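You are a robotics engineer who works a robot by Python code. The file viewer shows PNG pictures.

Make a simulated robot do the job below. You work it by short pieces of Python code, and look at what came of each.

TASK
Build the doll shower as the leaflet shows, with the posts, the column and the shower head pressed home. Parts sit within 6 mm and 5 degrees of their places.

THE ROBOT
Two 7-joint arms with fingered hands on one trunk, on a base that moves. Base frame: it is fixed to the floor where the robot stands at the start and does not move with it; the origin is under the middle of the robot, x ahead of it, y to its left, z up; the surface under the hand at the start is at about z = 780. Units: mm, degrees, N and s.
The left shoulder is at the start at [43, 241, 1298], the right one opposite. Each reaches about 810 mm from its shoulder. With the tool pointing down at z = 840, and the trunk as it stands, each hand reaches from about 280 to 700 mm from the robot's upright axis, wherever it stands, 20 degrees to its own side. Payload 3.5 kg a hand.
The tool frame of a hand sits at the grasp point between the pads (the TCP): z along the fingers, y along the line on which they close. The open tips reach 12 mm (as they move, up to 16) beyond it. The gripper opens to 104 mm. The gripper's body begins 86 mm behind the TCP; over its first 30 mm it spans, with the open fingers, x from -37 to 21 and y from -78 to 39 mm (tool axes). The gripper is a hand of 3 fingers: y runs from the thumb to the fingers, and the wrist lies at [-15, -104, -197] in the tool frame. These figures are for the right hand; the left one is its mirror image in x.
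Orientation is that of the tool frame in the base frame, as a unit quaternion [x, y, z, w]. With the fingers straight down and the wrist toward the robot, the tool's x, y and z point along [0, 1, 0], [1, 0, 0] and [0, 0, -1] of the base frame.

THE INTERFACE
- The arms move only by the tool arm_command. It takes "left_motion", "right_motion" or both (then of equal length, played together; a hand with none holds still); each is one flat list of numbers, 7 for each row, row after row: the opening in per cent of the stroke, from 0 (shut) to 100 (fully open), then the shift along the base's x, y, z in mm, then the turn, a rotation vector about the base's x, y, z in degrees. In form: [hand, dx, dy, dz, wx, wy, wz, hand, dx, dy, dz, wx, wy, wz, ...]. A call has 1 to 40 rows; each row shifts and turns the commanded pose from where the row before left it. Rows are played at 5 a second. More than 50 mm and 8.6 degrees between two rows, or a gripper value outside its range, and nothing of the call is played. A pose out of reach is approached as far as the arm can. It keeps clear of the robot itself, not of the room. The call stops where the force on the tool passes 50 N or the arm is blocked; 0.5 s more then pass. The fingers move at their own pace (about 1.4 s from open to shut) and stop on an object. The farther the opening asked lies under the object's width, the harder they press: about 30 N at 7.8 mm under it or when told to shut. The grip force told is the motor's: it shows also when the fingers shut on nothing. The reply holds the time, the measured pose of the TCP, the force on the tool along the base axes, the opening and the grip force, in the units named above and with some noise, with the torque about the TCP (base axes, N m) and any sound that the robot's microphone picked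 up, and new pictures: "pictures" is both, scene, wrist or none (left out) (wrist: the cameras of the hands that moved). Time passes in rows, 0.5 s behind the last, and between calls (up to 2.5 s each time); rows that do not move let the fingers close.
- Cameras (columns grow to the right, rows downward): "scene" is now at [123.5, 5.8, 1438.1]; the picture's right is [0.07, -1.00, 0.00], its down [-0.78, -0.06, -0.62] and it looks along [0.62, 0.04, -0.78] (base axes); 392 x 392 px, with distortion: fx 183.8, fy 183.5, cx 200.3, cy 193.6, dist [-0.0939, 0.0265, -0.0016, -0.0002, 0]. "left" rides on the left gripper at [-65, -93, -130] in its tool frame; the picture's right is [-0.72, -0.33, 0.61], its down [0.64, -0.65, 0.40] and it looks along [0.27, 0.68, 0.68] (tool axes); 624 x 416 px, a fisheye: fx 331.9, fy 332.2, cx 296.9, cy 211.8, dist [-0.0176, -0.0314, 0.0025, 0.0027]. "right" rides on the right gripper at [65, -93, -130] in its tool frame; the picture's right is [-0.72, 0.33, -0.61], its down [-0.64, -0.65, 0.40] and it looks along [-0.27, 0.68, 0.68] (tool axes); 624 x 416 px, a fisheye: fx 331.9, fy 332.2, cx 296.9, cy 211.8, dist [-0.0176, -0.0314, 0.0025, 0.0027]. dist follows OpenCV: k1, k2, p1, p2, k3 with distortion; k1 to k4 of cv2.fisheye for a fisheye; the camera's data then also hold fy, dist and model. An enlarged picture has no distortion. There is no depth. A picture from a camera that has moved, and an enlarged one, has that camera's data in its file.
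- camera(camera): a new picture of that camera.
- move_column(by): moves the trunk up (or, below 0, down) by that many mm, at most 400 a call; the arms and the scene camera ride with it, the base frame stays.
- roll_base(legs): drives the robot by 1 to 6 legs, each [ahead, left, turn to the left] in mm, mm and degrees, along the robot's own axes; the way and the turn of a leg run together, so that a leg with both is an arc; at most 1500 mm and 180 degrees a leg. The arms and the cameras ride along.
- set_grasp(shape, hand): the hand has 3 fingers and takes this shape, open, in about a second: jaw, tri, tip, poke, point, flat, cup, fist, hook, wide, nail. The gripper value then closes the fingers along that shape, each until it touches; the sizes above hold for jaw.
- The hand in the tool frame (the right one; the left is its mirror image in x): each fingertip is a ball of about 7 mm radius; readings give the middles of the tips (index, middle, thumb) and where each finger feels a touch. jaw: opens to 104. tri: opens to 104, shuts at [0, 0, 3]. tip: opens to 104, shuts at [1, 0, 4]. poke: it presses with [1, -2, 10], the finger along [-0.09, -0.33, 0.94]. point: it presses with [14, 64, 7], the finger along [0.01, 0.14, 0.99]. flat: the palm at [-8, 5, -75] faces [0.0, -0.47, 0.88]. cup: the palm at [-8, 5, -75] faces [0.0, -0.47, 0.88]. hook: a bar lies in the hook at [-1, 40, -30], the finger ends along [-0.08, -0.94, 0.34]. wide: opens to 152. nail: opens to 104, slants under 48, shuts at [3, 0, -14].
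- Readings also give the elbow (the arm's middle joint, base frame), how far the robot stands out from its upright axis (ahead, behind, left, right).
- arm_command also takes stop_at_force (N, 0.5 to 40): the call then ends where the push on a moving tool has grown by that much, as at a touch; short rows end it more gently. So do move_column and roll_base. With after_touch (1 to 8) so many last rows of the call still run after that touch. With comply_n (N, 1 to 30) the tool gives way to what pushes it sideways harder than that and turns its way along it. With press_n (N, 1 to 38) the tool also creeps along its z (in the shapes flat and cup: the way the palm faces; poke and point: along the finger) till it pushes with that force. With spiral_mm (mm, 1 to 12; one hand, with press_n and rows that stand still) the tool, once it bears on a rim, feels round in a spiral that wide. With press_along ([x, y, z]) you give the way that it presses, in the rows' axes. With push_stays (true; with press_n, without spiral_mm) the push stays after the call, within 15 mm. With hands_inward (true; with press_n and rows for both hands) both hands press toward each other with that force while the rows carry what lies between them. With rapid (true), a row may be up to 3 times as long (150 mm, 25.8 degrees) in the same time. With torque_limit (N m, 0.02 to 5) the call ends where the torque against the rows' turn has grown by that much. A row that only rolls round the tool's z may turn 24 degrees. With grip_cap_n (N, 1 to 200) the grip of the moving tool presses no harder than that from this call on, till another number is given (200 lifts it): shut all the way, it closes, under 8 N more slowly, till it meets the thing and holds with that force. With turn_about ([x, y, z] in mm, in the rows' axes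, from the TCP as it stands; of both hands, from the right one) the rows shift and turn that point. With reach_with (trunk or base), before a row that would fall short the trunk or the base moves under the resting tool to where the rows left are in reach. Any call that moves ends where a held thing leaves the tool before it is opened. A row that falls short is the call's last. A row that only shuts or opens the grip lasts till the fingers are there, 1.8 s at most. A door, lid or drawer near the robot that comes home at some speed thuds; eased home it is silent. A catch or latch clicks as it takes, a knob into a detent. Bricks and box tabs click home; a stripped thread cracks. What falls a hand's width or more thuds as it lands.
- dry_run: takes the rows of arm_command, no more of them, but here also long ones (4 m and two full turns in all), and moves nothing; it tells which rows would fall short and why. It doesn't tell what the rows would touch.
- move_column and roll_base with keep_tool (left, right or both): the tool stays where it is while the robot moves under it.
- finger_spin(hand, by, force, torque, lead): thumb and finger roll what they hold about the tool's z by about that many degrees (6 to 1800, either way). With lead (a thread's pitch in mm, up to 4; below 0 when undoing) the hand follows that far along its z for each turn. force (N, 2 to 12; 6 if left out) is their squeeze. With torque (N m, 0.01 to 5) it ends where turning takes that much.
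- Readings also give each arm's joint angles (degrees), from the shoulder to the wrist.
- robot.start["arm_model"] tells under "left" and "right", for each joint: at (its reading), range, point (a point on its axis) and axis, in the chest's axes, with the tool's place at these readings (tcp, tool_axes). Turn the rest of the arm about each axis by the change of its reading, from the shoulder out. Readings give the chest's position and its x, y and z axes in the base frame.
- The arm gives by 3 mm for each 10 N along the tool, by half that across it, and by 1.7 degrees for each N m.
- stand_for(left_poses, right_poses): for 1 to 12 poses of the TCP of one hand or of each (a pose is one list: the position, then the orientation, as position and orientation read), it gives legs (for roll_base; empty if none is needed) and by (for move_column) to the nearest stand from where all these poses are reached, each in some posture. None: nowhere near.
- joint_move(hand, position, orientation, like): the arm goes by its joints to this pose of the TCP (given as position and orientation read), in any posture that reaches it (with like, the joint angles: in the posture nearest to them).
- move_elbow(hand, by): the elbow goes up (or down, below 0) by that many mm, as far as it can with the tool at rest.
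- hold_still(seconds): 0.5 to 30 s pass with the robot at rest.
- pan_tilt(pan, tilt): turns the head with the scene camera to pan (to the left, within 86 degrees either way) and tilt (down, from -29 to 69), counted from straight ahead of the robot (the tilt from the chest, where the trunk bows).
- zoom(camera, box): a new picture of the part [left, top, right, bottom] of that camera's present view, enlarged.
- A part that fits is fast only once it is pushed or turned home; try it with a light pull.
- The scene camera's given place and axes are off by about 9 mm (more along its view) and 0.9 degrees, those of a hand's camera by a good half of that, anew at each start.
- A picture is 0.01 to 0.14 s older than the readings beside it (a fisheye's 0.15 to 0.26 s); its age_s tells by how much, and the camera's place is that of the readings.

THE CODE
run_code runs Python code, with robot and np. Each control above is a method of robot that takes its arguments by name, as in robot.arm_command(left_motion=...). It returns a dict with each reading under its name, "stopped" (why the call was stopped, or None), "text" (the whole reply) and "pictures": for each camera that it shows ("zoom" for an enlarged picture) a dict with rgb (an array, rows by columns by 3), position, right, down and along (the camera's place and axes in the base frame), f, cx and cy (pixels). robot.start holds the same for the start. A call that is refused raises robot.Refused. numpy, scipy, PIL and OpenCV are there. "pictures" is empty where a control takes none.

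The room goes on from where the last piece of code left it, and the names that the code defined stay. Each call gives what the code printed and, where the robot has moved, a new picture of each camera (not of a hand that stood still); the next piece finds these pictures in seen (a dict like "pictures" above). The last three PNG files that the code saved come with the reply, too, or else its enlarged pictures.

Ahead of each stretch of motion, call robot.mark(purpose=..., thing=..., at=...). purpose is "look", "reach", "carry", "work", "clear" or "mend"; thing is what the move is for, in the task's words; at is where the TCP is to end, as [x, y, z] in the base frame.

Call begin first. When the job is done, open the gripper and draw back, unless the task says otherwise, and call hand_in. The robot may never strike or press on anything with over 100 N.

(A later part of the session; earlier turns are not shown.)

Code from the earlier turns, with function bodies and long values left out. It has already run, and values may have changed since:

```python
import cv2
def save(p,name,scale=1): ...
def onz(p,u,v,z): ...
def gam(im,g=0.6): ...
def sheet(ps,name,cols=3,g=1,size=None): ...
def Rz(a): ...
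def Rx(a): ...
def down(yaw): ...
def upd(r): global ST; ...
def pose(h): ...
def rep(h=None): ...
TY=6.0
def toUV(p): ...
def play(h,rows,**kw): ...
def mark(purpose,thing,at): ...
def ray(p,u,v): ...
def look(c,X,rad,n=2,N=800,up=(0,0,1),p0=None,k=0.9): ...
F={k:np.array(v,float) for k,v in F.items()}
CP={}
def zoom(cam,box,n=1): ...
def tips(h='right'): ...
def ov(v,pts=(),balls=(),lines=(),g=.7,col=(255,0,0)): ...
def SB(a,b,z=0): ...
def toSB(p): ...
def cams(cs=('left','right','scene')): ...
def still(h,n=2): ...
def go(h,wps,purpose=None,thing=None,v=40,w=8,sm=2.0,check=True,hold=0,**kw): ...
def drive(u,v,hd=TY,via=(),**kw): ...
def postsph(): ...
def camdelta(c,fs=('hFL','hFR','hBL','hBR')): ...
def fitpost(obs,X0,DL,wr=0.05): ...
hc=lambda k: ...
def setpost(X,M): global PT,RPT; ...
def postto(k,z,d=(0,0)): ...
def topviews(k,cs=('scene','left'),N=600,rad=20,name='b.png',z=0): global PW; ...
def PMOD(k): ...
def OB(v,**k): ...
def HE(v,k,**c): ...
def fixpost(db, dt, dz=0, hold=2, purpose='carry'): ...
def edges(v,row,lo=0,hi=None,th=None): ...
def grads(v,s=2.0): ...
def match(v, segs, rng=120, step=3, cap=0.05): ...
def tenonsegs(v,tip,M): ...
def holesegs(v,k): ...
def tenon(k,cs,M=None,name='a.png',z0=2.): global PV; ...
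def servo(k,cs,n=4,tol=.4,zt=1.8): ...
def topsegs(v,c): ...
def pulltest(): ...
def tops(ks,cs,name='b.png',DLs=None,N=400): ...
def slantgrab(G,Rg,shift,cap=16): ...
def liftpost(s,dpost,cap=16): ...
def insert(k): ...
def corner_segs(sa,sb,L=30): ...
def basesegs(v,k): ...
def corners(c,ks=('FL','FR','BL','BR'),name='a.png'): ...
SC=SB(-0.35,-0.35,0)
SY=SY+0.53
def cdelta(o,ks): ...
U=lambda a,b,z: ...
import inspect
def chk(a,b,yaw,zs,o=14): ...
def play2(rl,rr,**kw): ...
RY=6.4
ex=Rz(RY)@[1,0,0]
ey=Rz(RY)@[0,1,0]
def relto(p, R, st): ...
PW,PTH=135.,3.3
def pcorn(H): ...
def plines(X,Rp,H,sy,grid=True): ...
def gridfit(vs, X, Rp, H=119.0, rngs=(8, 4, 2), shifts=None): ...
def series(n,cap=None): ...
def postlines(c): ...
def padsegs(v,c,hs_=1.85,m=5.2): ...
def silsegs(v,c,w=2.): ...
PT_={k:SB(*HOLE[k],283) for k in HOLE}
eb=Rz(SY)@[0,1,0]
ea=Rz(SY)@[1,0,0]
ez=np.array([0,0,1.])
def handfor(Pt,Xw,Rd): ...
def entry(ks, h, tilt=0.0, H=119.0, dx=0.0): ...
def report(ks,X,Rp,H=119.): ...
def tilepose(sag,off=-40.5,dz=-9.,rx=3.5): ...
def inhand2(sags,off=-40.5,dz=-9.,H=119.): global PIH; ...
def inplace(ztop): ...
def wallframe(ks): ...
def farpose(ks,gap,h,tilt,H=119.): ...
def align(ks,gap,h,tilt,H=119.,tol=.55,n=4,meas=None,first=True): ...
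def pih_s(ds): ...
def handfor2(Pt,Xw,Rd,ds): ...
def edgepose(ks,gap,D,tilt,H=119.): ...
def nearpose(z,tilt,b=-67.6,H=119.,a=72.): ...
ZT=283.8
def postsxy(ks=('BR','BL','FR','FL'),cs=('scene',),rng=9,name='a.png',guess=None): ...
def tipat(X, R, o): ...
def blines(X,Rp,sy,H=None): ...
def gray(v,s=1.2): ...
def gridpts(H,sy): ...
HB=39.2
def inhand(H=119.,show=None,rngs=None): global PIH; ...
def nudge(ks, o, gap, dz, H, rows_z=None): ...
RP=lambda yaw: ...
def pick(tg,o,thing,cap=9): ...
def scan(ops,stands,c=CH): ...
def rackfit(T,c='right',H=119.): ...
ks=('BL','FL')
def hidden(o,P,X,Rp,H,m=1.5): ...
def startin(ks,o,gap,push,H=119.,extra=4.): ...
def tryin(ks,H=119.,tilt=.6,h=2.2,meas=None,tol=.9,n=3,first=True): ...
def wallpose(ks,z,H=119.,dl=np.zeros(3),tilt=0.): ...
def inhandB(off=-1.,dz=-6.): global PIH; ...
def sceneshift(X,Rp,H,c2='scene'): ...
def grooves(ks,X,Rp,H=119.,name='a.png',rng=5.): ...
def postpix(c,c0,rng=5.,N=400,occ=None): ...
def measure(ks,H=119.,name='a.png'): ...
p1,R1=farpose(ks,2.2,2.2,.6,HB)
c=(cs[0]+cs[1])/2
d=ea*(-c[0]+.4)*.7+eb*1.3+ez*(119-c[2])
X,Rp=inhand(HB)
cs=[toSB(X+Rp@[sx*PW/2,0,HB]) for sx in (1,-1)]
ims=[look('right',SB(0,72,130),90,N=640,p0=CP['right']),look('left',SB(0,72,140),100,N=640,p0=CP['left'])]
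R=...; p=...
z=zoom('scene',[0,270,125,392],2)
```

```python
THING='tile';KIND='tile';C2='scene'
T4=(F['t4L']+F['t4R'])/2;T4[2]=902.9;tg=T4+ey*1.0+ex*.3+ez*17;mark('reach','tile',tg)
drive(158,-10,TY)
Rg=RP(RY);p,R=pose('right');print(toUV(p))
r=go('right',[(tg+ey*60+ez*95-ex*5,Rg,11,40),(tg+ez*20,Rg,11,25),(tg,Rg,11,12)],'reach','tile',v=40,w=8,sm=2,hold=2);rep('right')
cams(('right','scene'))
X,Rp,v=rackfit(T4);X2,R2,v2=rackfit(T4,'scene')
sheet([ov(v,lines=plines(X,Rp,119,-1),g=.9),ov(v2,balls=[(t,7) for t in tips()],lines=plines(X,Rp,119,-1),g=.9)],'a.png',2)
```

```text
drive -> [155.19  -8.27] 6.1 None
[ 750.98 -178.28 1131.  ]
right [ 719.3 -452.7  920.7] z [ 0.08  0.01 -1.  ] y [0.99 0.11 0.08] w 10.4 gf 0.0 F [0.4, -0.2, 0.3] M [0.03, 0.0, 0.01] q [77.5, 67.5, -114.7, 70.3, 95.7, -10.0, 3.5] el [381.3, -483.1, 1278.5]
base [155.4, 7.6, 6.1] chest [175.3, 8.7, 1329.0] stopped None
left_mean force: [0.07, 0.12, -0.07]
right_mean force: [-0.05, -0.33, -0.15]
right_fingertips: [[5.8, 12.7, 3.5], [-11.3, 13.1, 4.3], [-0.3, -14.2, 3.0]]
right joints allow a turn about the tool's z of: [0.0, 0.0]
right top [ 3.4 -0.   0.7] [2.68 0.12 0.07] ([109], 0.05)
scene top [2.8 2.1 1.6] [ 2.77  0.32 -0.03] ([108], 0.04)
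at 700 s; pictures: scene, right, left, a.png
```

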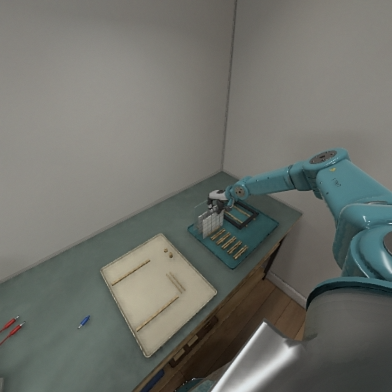

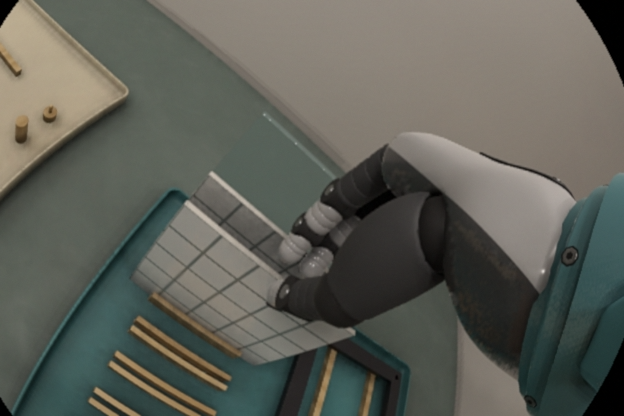

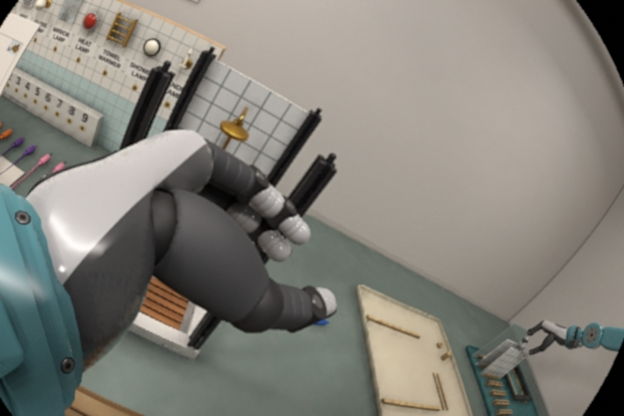

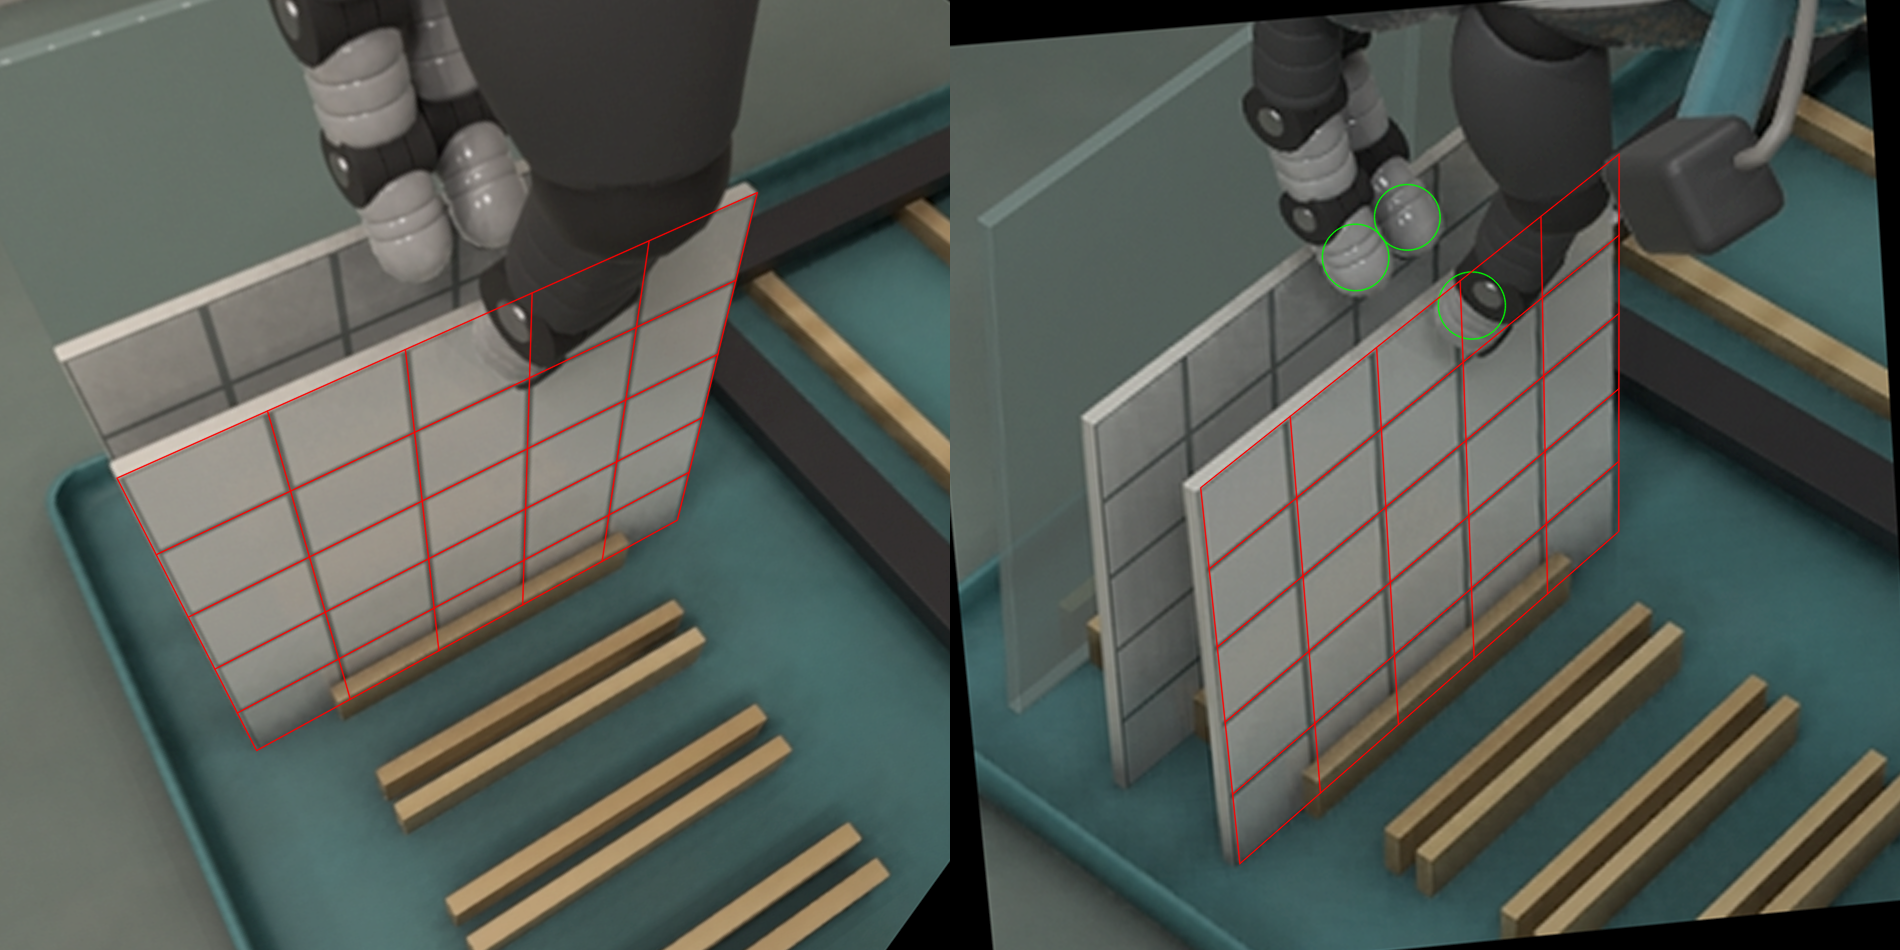

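```python
for n,q in (('glass top L',(38,222)),('glass bottom L',(68,712))):
    o_,d_=ray(v2,*q);t=((F['t5L']-o_)@ey)/(d_@ey);print(n,np.round((o_+t*d_-F['t5L'])@Rz(RY),1),toUV(o_+t*d_))
pick(T4+ey*1.2+ex*2.0-ez*6.3,11,'tile')
p,R=pose('right');S6=(165,200,35);pb,Rb=SB(0,72,420),RP(SY+90);pc,Rc=relto(pb,Rb,S6);print(toUV(pc))
wps=[(p+[0,0,20],R,0,10),(p+[0,0,130]+ey*10-ex*8,R,0,28),(p+[0,0,180]+ey*45-ex*15,R,0,30),(pc,Rc,0,35)]
r=go('right',wps,'carry','tile',v=35,w=8,sm=2);rep('right')
if r['stopped'] or np.linalg.norm(pose('right')[0]-pc)>6: raise RuntimeError('short')
mark('carry','tile',pb);drive(S6[0],S6[1],TY+S6[2]);upd(robot.hold_still(seconds=.5));print(toSB(pose('right')[0]))
cams(('right','scene','left'));X,Rp=inhand2((-3,0,3),off=-1,dz=-7)
sheet([ov(look(c,SB(0,72,330),120,N=640,p0=CP[c]),lines=plines(X,Rp,119,-1),g=.8) for c in ('right','scene','left')],'b.png',3)
def grooves(ks,X,Rp,H=119.,name='a.png',rng=5.):
    sh=sceneshift(X,Rp,H,C2);ims=[];out=[]
    for k,s in zip(ks,sh):
        v1,q1,s1,i1=postpix('right',PT_[k],rng,occ=(X,Rp,H));P0=onz(v1,*q1,SC[2]+ZT+(s[2] if C2=='scene' else 0))
        v2,q2,s2,i2=postpix(C2,P0-s,2.2 if C2=='scene' else 3.,occ=(X-s,Rp,H))
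        (o1,d1),(o2,d2)=ray(v1,*q1),ray(v2,*q2);M1=np.eye(3)-np.outer(d1,d1);M2=np.eye(3)-np.outer(d2,d2)
        P=np.linalg.solve(M1+M2*.5,M1@o1+.5*M2@(o2+s));PT_[k]=P;out.append(P);ims+=[i1,i2]
        print(k,'top',toSB(P),'2nd frame',toSB(P-s),'miss',round(float(abs((o1-o2-s)@np.cross(d1,d2))/np.linalg.norm(np.cross(d1,d2))),2),'score',round(float(s1),2),round(float(s2),2),'angle',round(np.degrees(np.arccos(d1@d2))))
    print('span',round(float(np.linalg.norm((out[0]-out[1])[:2])),2),sceneshift.v[3])
    if name: sheet(ims,name,4)
    return out
ks=('FL','BL');PT_['BL']=SB(73,71.5,284);PT_['FL']=SB(-73.5,69,284);G=grooves(ks,X,Rp,rng=4);o=report(ks,X,Rp)
```

```text
glass top L [24.2 -0.  39.7] [ 725.55 -458.42  943.29]
glass bottom L [  32.5   -0.  -120.5] [ 733.91 -458.36  783.04]
right [ 719.8 -453.8  896.2] z [ 0.08  0.01 -1.  ] y [0.99 0.11 0.08] w 0.3 gf 8.5 F [-0.6, 0.4, -0.7] M [-0.01, -0.02, 0.02] q [70.1, 64.9, -108.9, 65.4, 103.7, -8.8, -6.0] el [388.5, -474.6, 1262.4]
base [155.4, 7.6, 6.1] chest [175.4, 8.7, 1329.0] stopped None
left_mean force: [0.04, 0.04, -0.24]
right_mean force: [0.0, -0.14, -0.22]
right_fingertips: [[6.1, 7.7, 3.9], [-11.6, 8.3, 4.4], [-0.6, -5.5, 2.9]]
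right_touch: [[6.0, 2.9, 3.4], [-11.1, 2.5, 4.6], [0.4, -1.0, 4.2]]
right joints allow a turn about the tool's z of: [0.0, 0.0]
[ 646.98  -57.96 1223.45]
right [ 651.6   10.3 1224. ] z [ 0.04  0.07 -1.  ] y [0.5  0.86 0.08] w 0.3 gf 9.3 F [0.0, -0.4, -1.1] M [0.03, 0.01, 0.01] q [109.4, 36.2, -95.5, 101.4, 94.6, -50.7, 14.1] el [485.1, -353.2, 1395.4]
base [155.4, 7.6, 6.1] chest [175.0, 8.1, 1327.6] stopped None
right_fingertips: [[6.1, 7.7, 3.9], [-11.6, 8.3, 4.4], [-0.6, -5.5, 2.9]]
right_touch: [[5.6, 3.2, 3.5], [-11.1, 2.2, 4.6], [-0.2, -1.1, 3.8]]
right joints allow a turn about the tool's z of: [180.0, -100.0]
drive -> [166.95 202.16] 41.0 None
[  1.49  73.46 420.85]
in hand [ 1.   0.8 -7. ] [ 3.39 -1.46  2.04] ([113], 0.08) t 710.4 pinch depth [-0.7 -0.7 10.4]
FL top [-71.38  68.81 284.07] 2nd frame [-72.93  69.01 283.25] miss 0.69 score 0.67 0.51 angle 28
BL top [ 74.79  71.28 285.17] 2nd frame [ 73.52  71.49 284.05] miss 0.37 score 0.45 0.58 angle 14
span 146.19 ([114], 0.04)
corners (gap to groove bottom, across, height) [[3.35, 9.78, 23.56], [0.69, 2.0, 25.07]] lean [-1.1 -1.1  3.3]
at 710 s; pictures: scene, right, left, b.png, a.png
```

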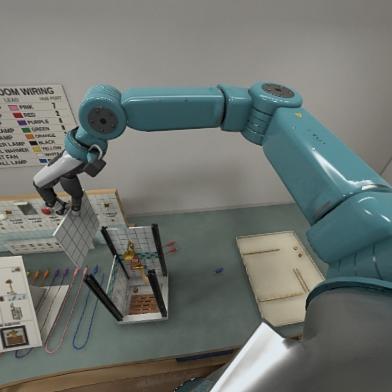

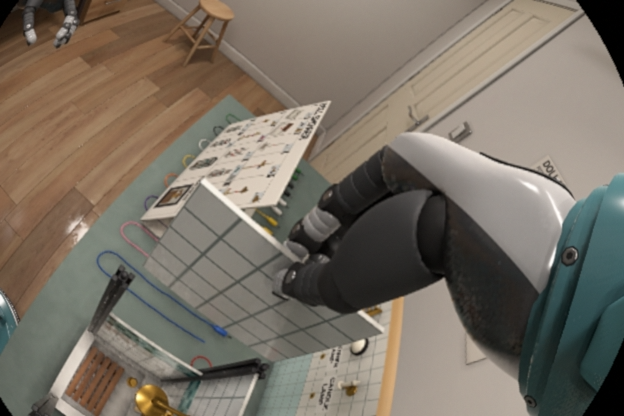

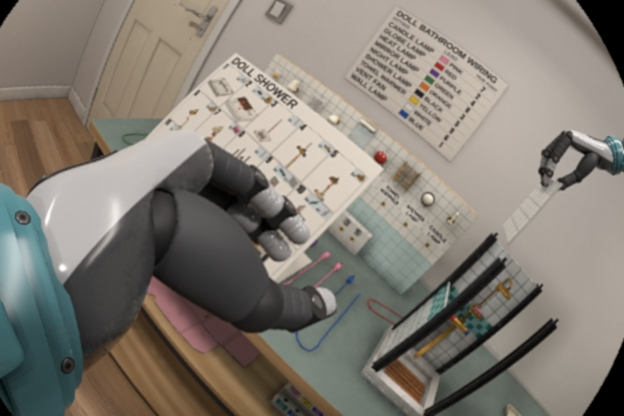

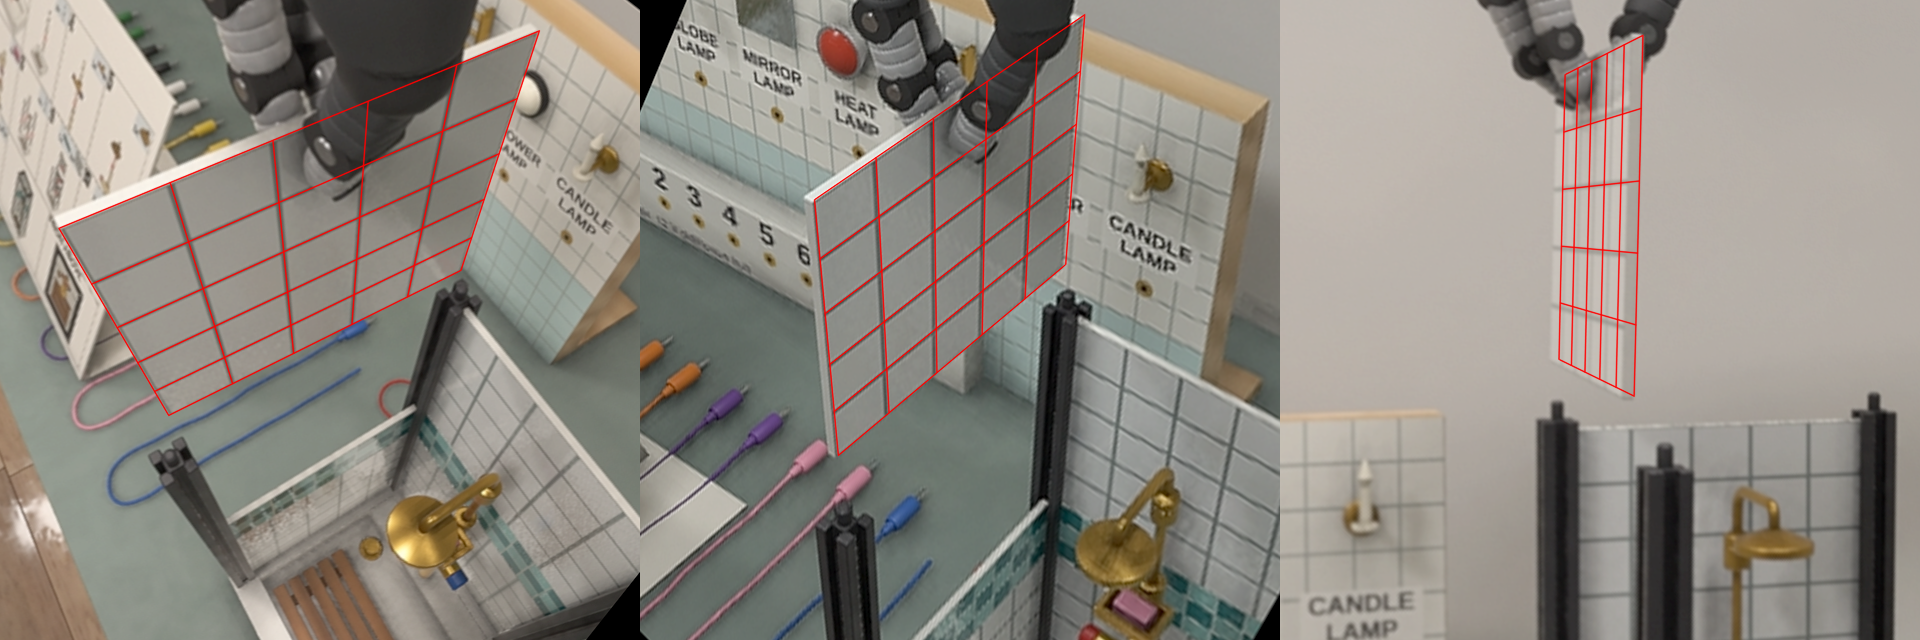

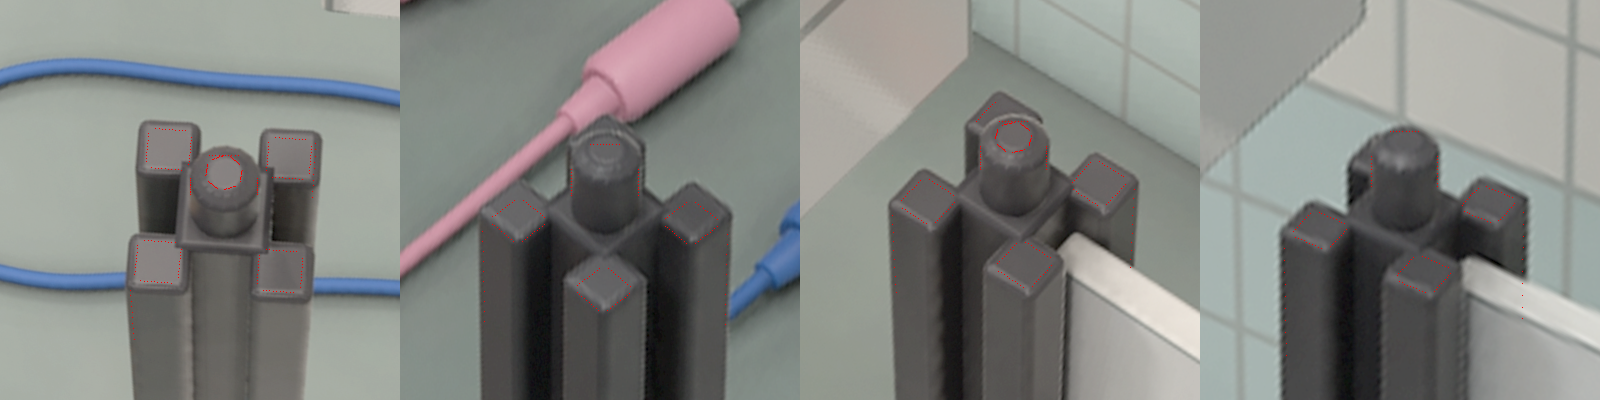

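```python
src=inspect.getsource(grooves).replace("P=np.linalg.solve(M1+M2*.5,M1@o1+.5*M2@(o2+s))","wz=.12*(C2=='scene');P=np.linalg.solve(M1+M2*.5+wz*np.outer(ez,ez),M1@o1+.5*M2@(o2+s)+wz*ez*(SC[2]+ZT+s[2]))")
exec(src);G=grooves(ks,X,Rp,rng=3,name=None)
p1,R1=farpose(ks,1.9,2.4,.6)
go('right',[(p1+ez*10,R1,0,7),(p1,R1,0,4)],'carry','tile',v=6,w=2,sm=1.,hold=3)
X,Rp,o=tryin(ks,first=False)
cams(('left',));sheet([look('left',PT_[k]+ez*3,18,N=500,p0=CP['left']) for k in ks],'b.png',2,g=.7)
```

```text
FL top [-71.41  68.67 284.38] 2nd frame [-72.96  68.87 283.55] miss 0.69 score 0.68 0.51 angle 28
BL top [ 74.87  71.34 285.  ] 2nd frame [ 73.6   71.55 283.88] miss 0.37 score 0.46 0.6 angle 14
span 146.31 ([114], 0.04)
in hand [ 1.   2.8 -7.8] [ 3.34 -1.31  1.99] ([113], 0.08) t 712.2
FL top [-72.56  69.25 284.55] 2nd frame [-73.16  68.53 283.78] miss 0.39 score 0.71 0.52 angle 31
BL top [ 73.85  71.82 284.75] 2nd frame [ 73.49  71.14 284.01] miss 0.16 score 0.47 0.66 angle 14
span 146.43 ([114], 0.04)
corners (gap to groove bottom, across, height) [[1.89, 0.64, 4.17], [2.16, 1.48, 2.15]] lean [-0.3  0.8 -0.4]
in hand [-0.1  1.  -6.2] [ 3.58 -1.29  1.76] ([113], 0.08) t 713.3
FL top [-72.04  67.45 283.27] 2nd frame [-73.06  69.09 283.63] miss 0.9 score 0.71 0.52 angle 31
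BL top [ 73.74  69.8  283.76] 2nd frame [ 73.12  71.4  284.12] miss 0.47 score 0.49 0.61 angle 15
span 145.79 ([112], 0.04)
corners (gap to groove bottom, across, height) [[2.0, -0.68, 4.87], [1.41, -0.74, 2.46]] lean [0.4 0.8 0. ]
in hand [ 2.2  1.9 -7.7] [ 3.52 -1.31  1.78] ([113], 0.08) t 714.6
FL top [-72.99  68.91 284.9 ] 2nd frame [-73.27  68.49 284.5 ] miss 0.02 score 0.71 0.51 angle 30
BL top [ 73.66  71.67 284.49] 2nd frame [ 73.37  71.31 284.01] miss 0.2 score 0.46 0.64 angle 14
span 146.68 ([111], 0.04)
corners (gap to groove bottom, across, height) [[0.47, -0.05, -0.63], [3.83, -0.52, -2.11]] lean [0.3 0.8 0.2]
at 715 s; pictures: scene, right, a.png, b.png
```

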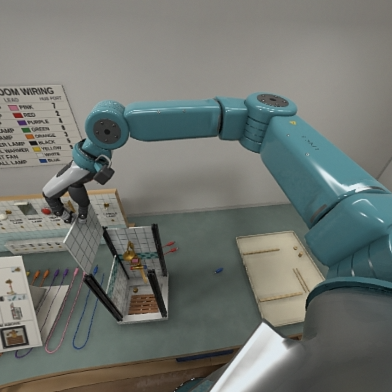

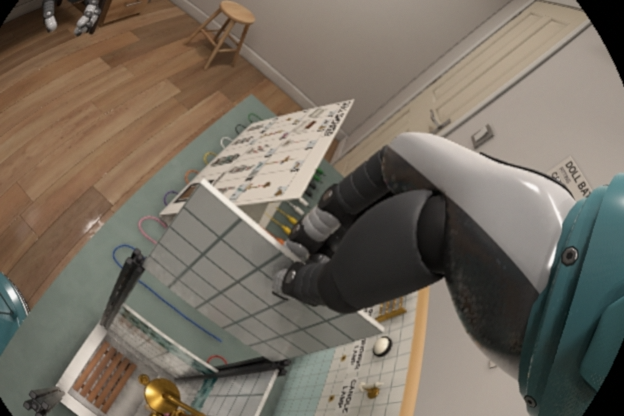

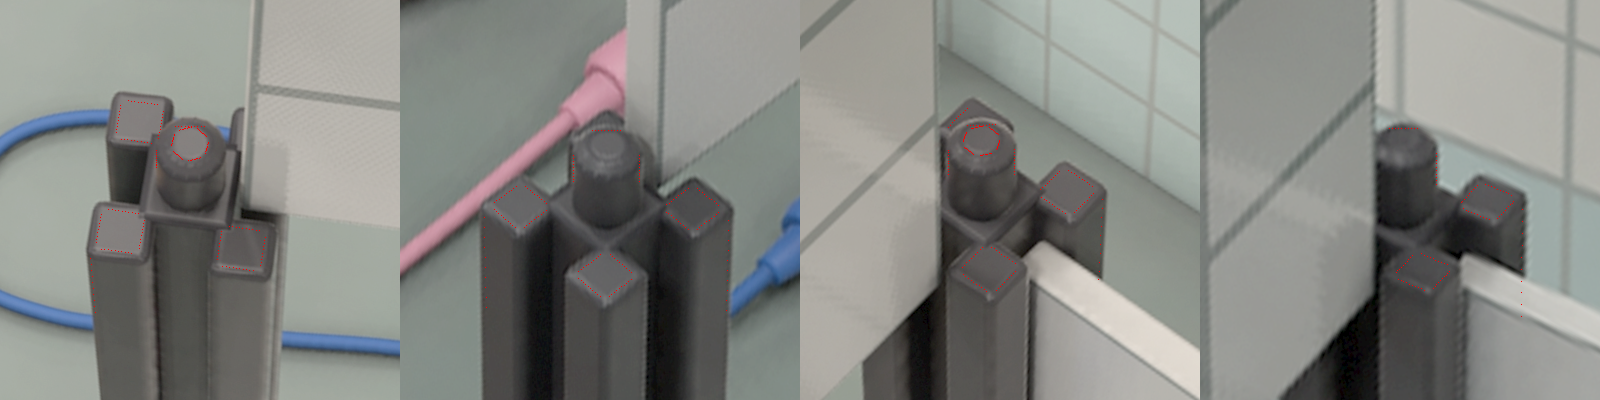

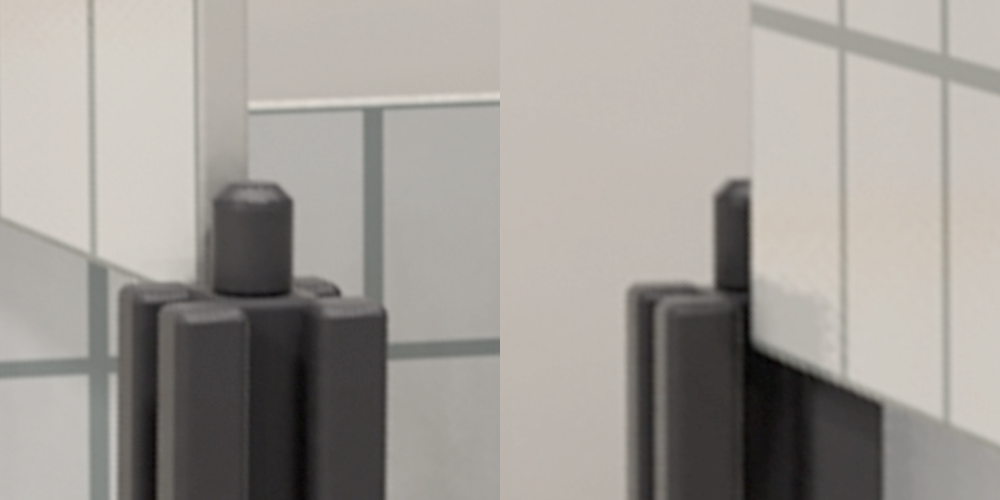

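```python
mark('carry','tile',pose('right')[0]-ez*8)
r=play('right',[nudge(ks,o,2.0,-1,119),[0,0,0,-3.5,0,0,0],[0,0,0,-3.5,0,0,0]]+still('right',2))
X,Rp,o=measure(ks)
```

```text
in hand [ 0.3  2.1 -6. ] [ 3.56 -1.31  1.67] ([113], 0.08) t 715.7
FL top [-71.54  69.23 283.79] 2nd frame [-72.5   68.85 283.03] miss 0.12 score 0.73 0.52 angle 31
BL top [ 74.3   71.4  284.25] 2nd frame [ 73.68  71.74 283.89] miss 0.77 score 0.5 0.66 angle 13
span 145.85 ([112], 0.03)
corners (gap to groove bottom, across, height) [[2.61, -0.0, -9.66], [0.85, 0.31, -12.0]] lean [ 0.4  0.8 -0.1]
at 716 s; pictures: scene, right, a.png
```

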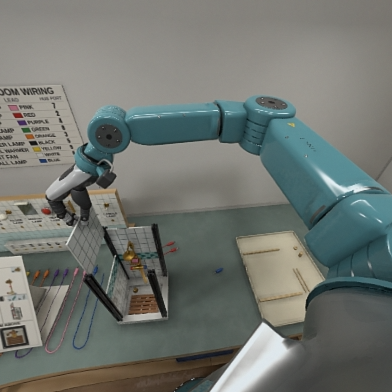

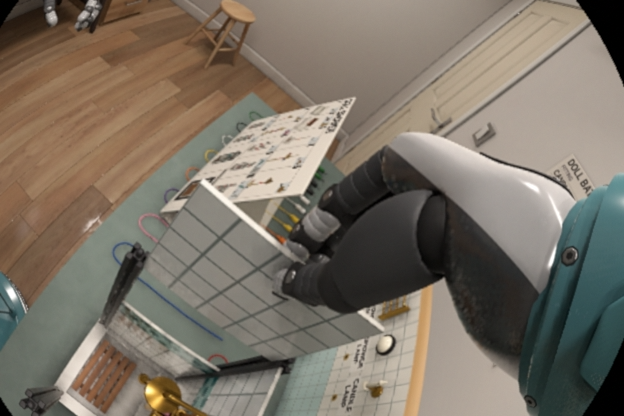

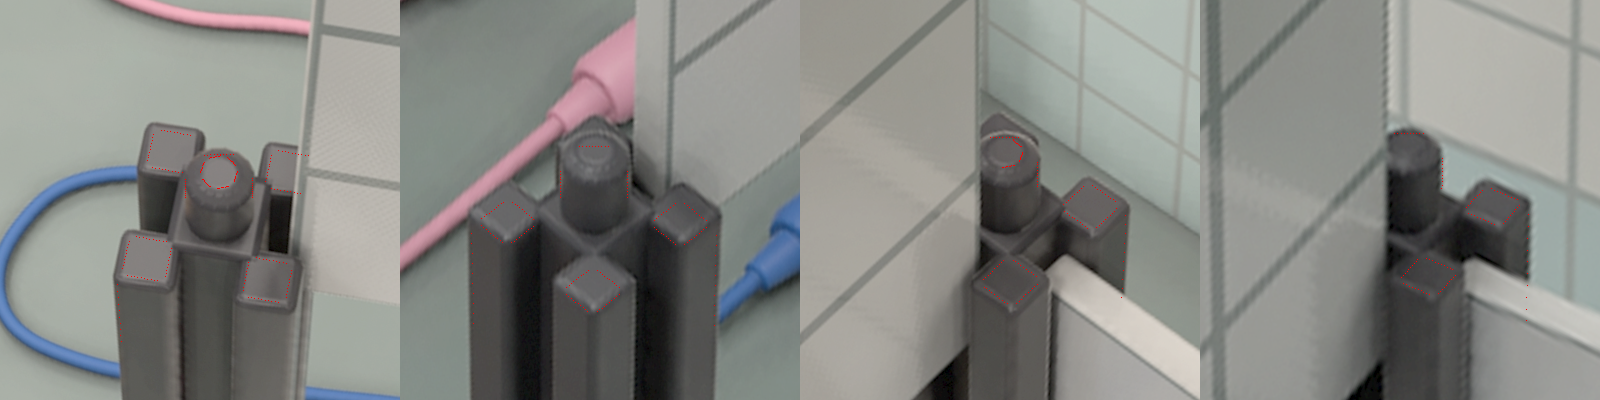

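```python
dl=ea*.8+eb*.5;p,R=pose('right')
def wp2(z,yaw=0.):
    q,Rq=wallpose(ks,z,dl=dl);c=SB(0,72,z);Q=Rz(yaw);return c+Q@(q-c),Q@Rq
a=wp2(230,-.1);b=wp2(169,-.25);c=wp2(157.5,-.25)
r=go('right',[(p-ez*6,R,0,6),(*a,0,12),(*b,0,16)],'carry','tile',v=14,w=1,sm=1)
r=go('right',[(*c,0,4)],'carry','tile',sm=.5,hold=2,stop_at_force=2.);print(toSB(pose('right')[0]))
cams(('right','scene'));X,Rp=inhand();cs=[toSB(X+Rp@[sx*PW/2,0,119]) for sx in (1,-1)];print(cs)
if max(cs[0][2],cs[1][2])<163:
    p,R=pose('right');mark('clear','tile',p+ez*55);r=play('right',[[10,0,0,0,0,0,0]]*2)
    r=go('right',[(p+ez*18,R,11,9),(p+ez*55-eb*25,R,12,22)],'clear','tile',v=22,sm=1.5,hold=3)
    cams(('right','scene','left'));PX=postsxy(('BR','BL','FR','FL'),('scene',),rng=4,guess={'FR':SB(-72,-76,ZT)})
    sheet([look('right',SB(0,40,220),130,N=640,p0=CP['right']),look('scene',SB(0,0,150),180,N=640,p0=CP['scene']),look('left',SB(0,0,150),180,N=640,p0=CP['left'])],'b.png',3,g=.7)
```

```text
STOPPED: stopped in row 5 (right hand): the force on the tool changed by as much as was asked; the commanded pose now lies on the row's line, as far along as the tool got
[  0.91  70.6  273.65]
in hand [ 1.8  2.4 -6.6] [ 3.71 -1.07  0.73] ([113], 0.1) t 719.4
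[array([-68.27,  70.87, 161.41]), array([ 66.7 ,  73.46, 161.44])]
BR scene [-0.76 -0.88] 0.45
BL scene [1.7  1.12] 0.36
FR scene [-0.08 -3.07] 0.74
FL scene [-1.31 -2.09] 0.57
at 723 s; pictures: scene, right, a.png, b.png
```

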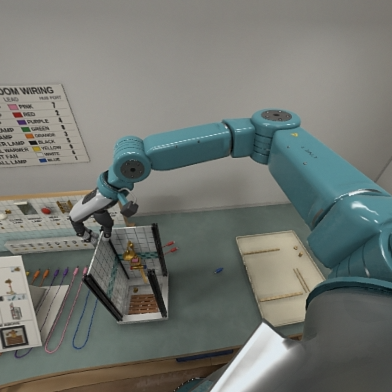

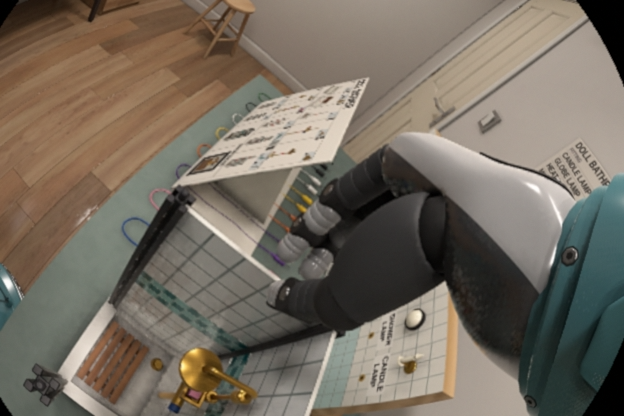

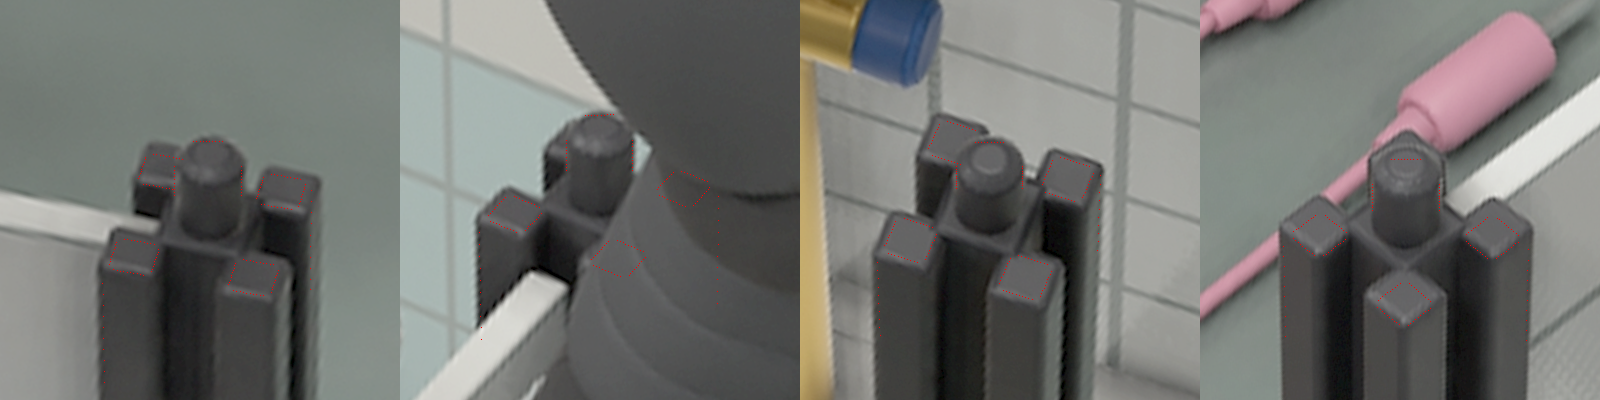

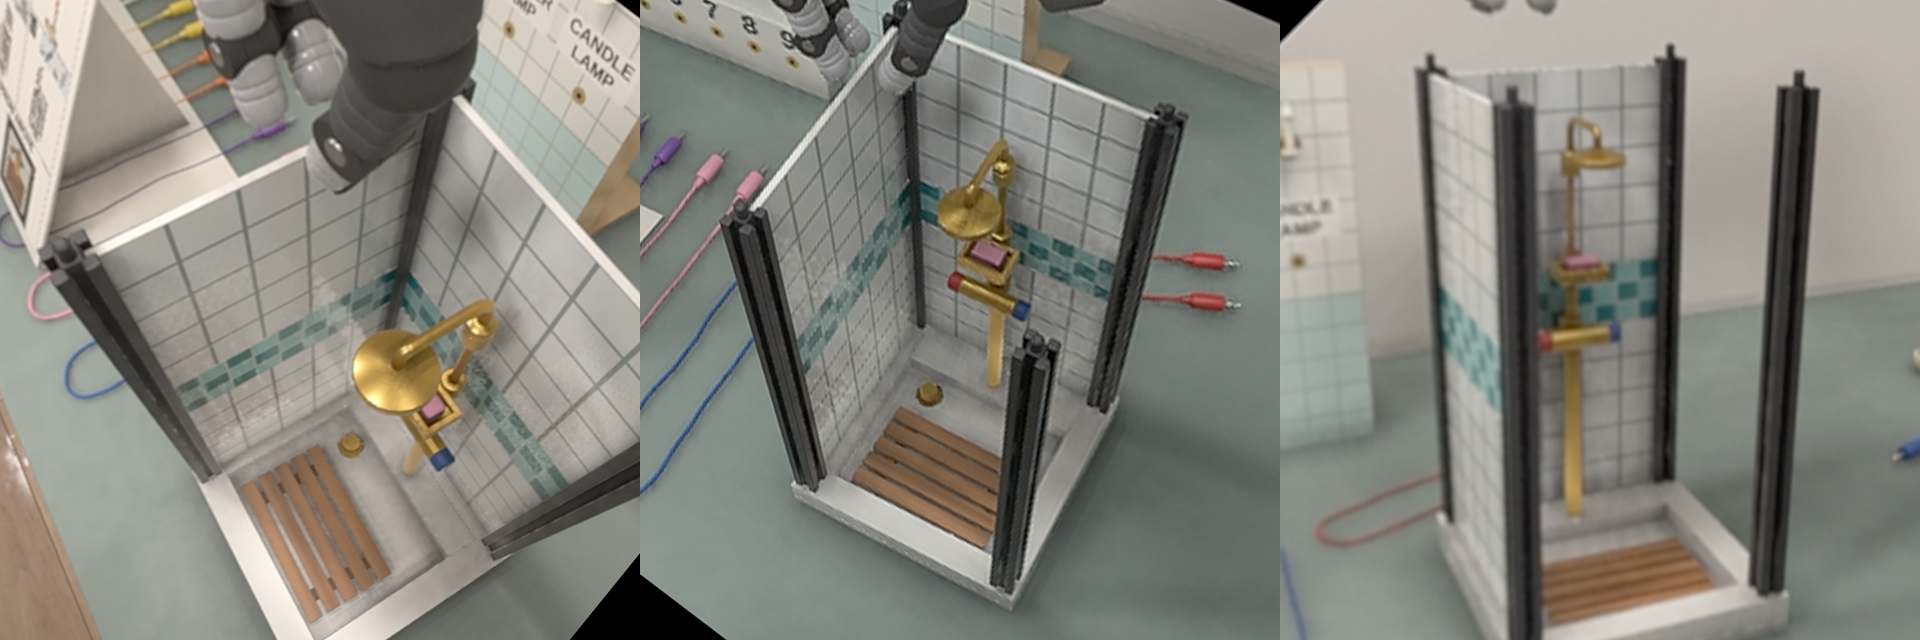

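```python
Rn=down(SY+90);o_=16
w1=tipat(SB(-53.5,-75,297),Rn,o_);w2=tipat(SB(-53.5,-75,280),Rn,o_);w3=tipat(SB(-57.3,-74.8,280),Rn,o_);w4=tipat(SB(-59.6,-72.3,280),Rn,o_)
r=go('right',[(w1+ez*14+eb*20,Rn,o_,25),(w1,Rn,o_,12),(w2,Rn,o_,8),(w2,Rn,o_,8),(w3,Rn,o_,3),(w4,Rn,o_,2)],'mend','post',v=25,w=8,sm=1,hold=3)
cams(('right','scene'));print(toSB(tips()[0]))
PX=postsxy(('FR','BR'),('scene','right'),rng=4,guess={'FR':SB(-74,-73,ZT)})
```

```text
[-60.21 -72.07 279.44]
FR scene [-4.05 -0.8 ] 0.43
FR right [-3.23  0.2 ] 0.55
BR scene [2.98 0.01] 0.19
BR right [ 0.29 -0.67] 0.36
at 726 s; pictures: scene, right, a.png
```

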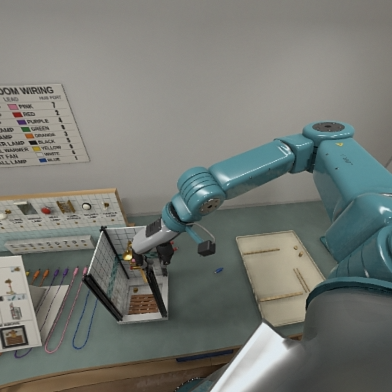

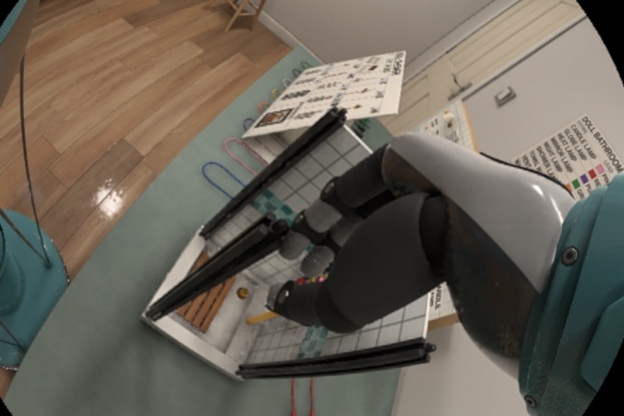

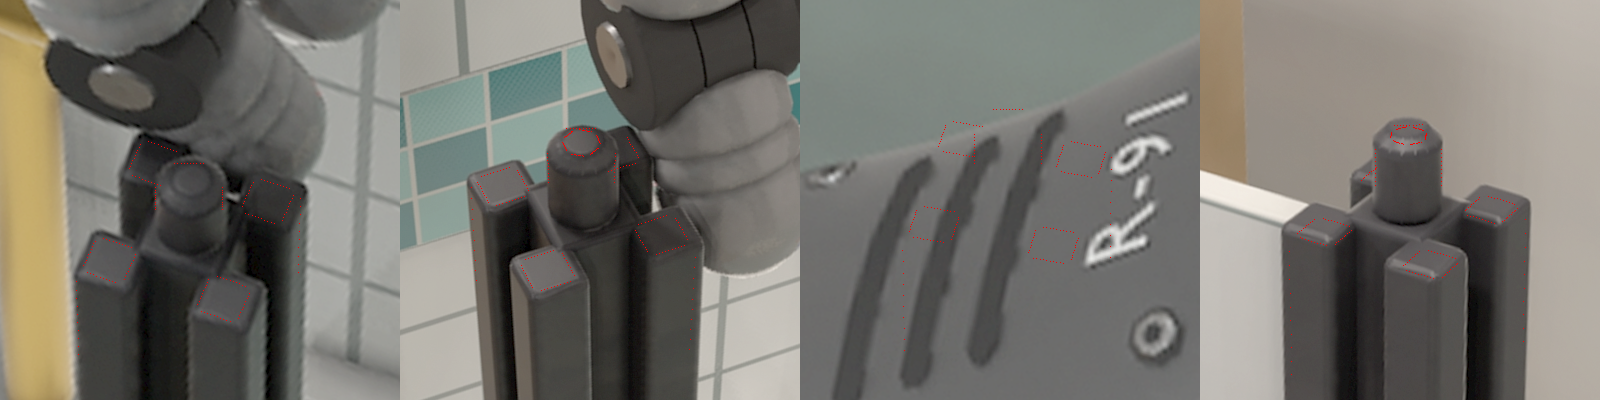

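```python
p,R=pose('right');go('right',[(p+ea*3,R,16,4),(p+ea*4+ez*22,R,16,14),(p+ea*6+ez*42-eb*15,R,12,14)],'clear','post',sm=1)
T5=(F['t5L']+F['t5R'])/2;T5[2]=902.9;tg=T5+ey*1.0-ex*17+ez*18;mark('reach','tile',tg)
drive(160,-25,TY)
Rg=down(RY)@Rx(-6);p,R=pose('right');print(toUV(p))
r=go('right',[(tg+ey*50+ez*95-ex*10,Rg,10,35),(tg+ez*25-ex*3,Rg,10,25),(tg,Rg,10,12)],'reach','tile',v=35,w=8,sm=2,hold=2);rep('right')
cams(('right','scene'))
X,Rp,v=rackfit(T5);X2,R2,v2=rackfit(T5,'scene')
v3=look('scene',T5+ex*15+ez*10,95,N=950,p0=CP['scene']);v4=look('right',T5+ex*15+ez*10,95,N=950,p0=CP['right'])
sheet([ov(v4,lines=plines(X,Rp,119,-1),g=.9),ov(v3,balls=[(t,7) for t in tips()],lines=plines(X,Rp,119,-1),g=.9)],'a.png',2)
```

```text
drive -> [158.73 -25.23] 5.8 None
[ 509.48 -192.41 1128.9 ]
right [ 736.9 -452.6  919.9] z [ 0.1   0.01 -0.99] y [0.99 0.11 0.1 ] w 11.1 gf 0.1 F [0.3, -0.6, 0.4] M [0.01, 0.01, 0.01] q [78.4, 65.2, -115.2, 71.1, 79.6, -9.4, 20.7] el [391.6, -494.9, 1277.5]
base [160.5, -8.7, 5.8] chest [180.4, -10.0, 1326.5] stopped None
left_mean force: [0.22, -0.15, -0.1]
right_mean force: [0.34, -0.24, -0.06]
right_fingertips: [[6.2, 12.0, 4.1], [-11.6, 11.8, 4.3], [-0.1, -13.2, 3.2]]
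right joints allow a turn about the tool's z of: [0.0, 0.0]
right top [ 4.9  0.6 -0.5] [2.79 0.09 0.07] ([99], 0.06)
scene top [1.6 2.5 2.1] [ 2.85  0.31 -0.01] ([105], 0.06)
at 734 s; pictures: scene, right, left, a.png
```

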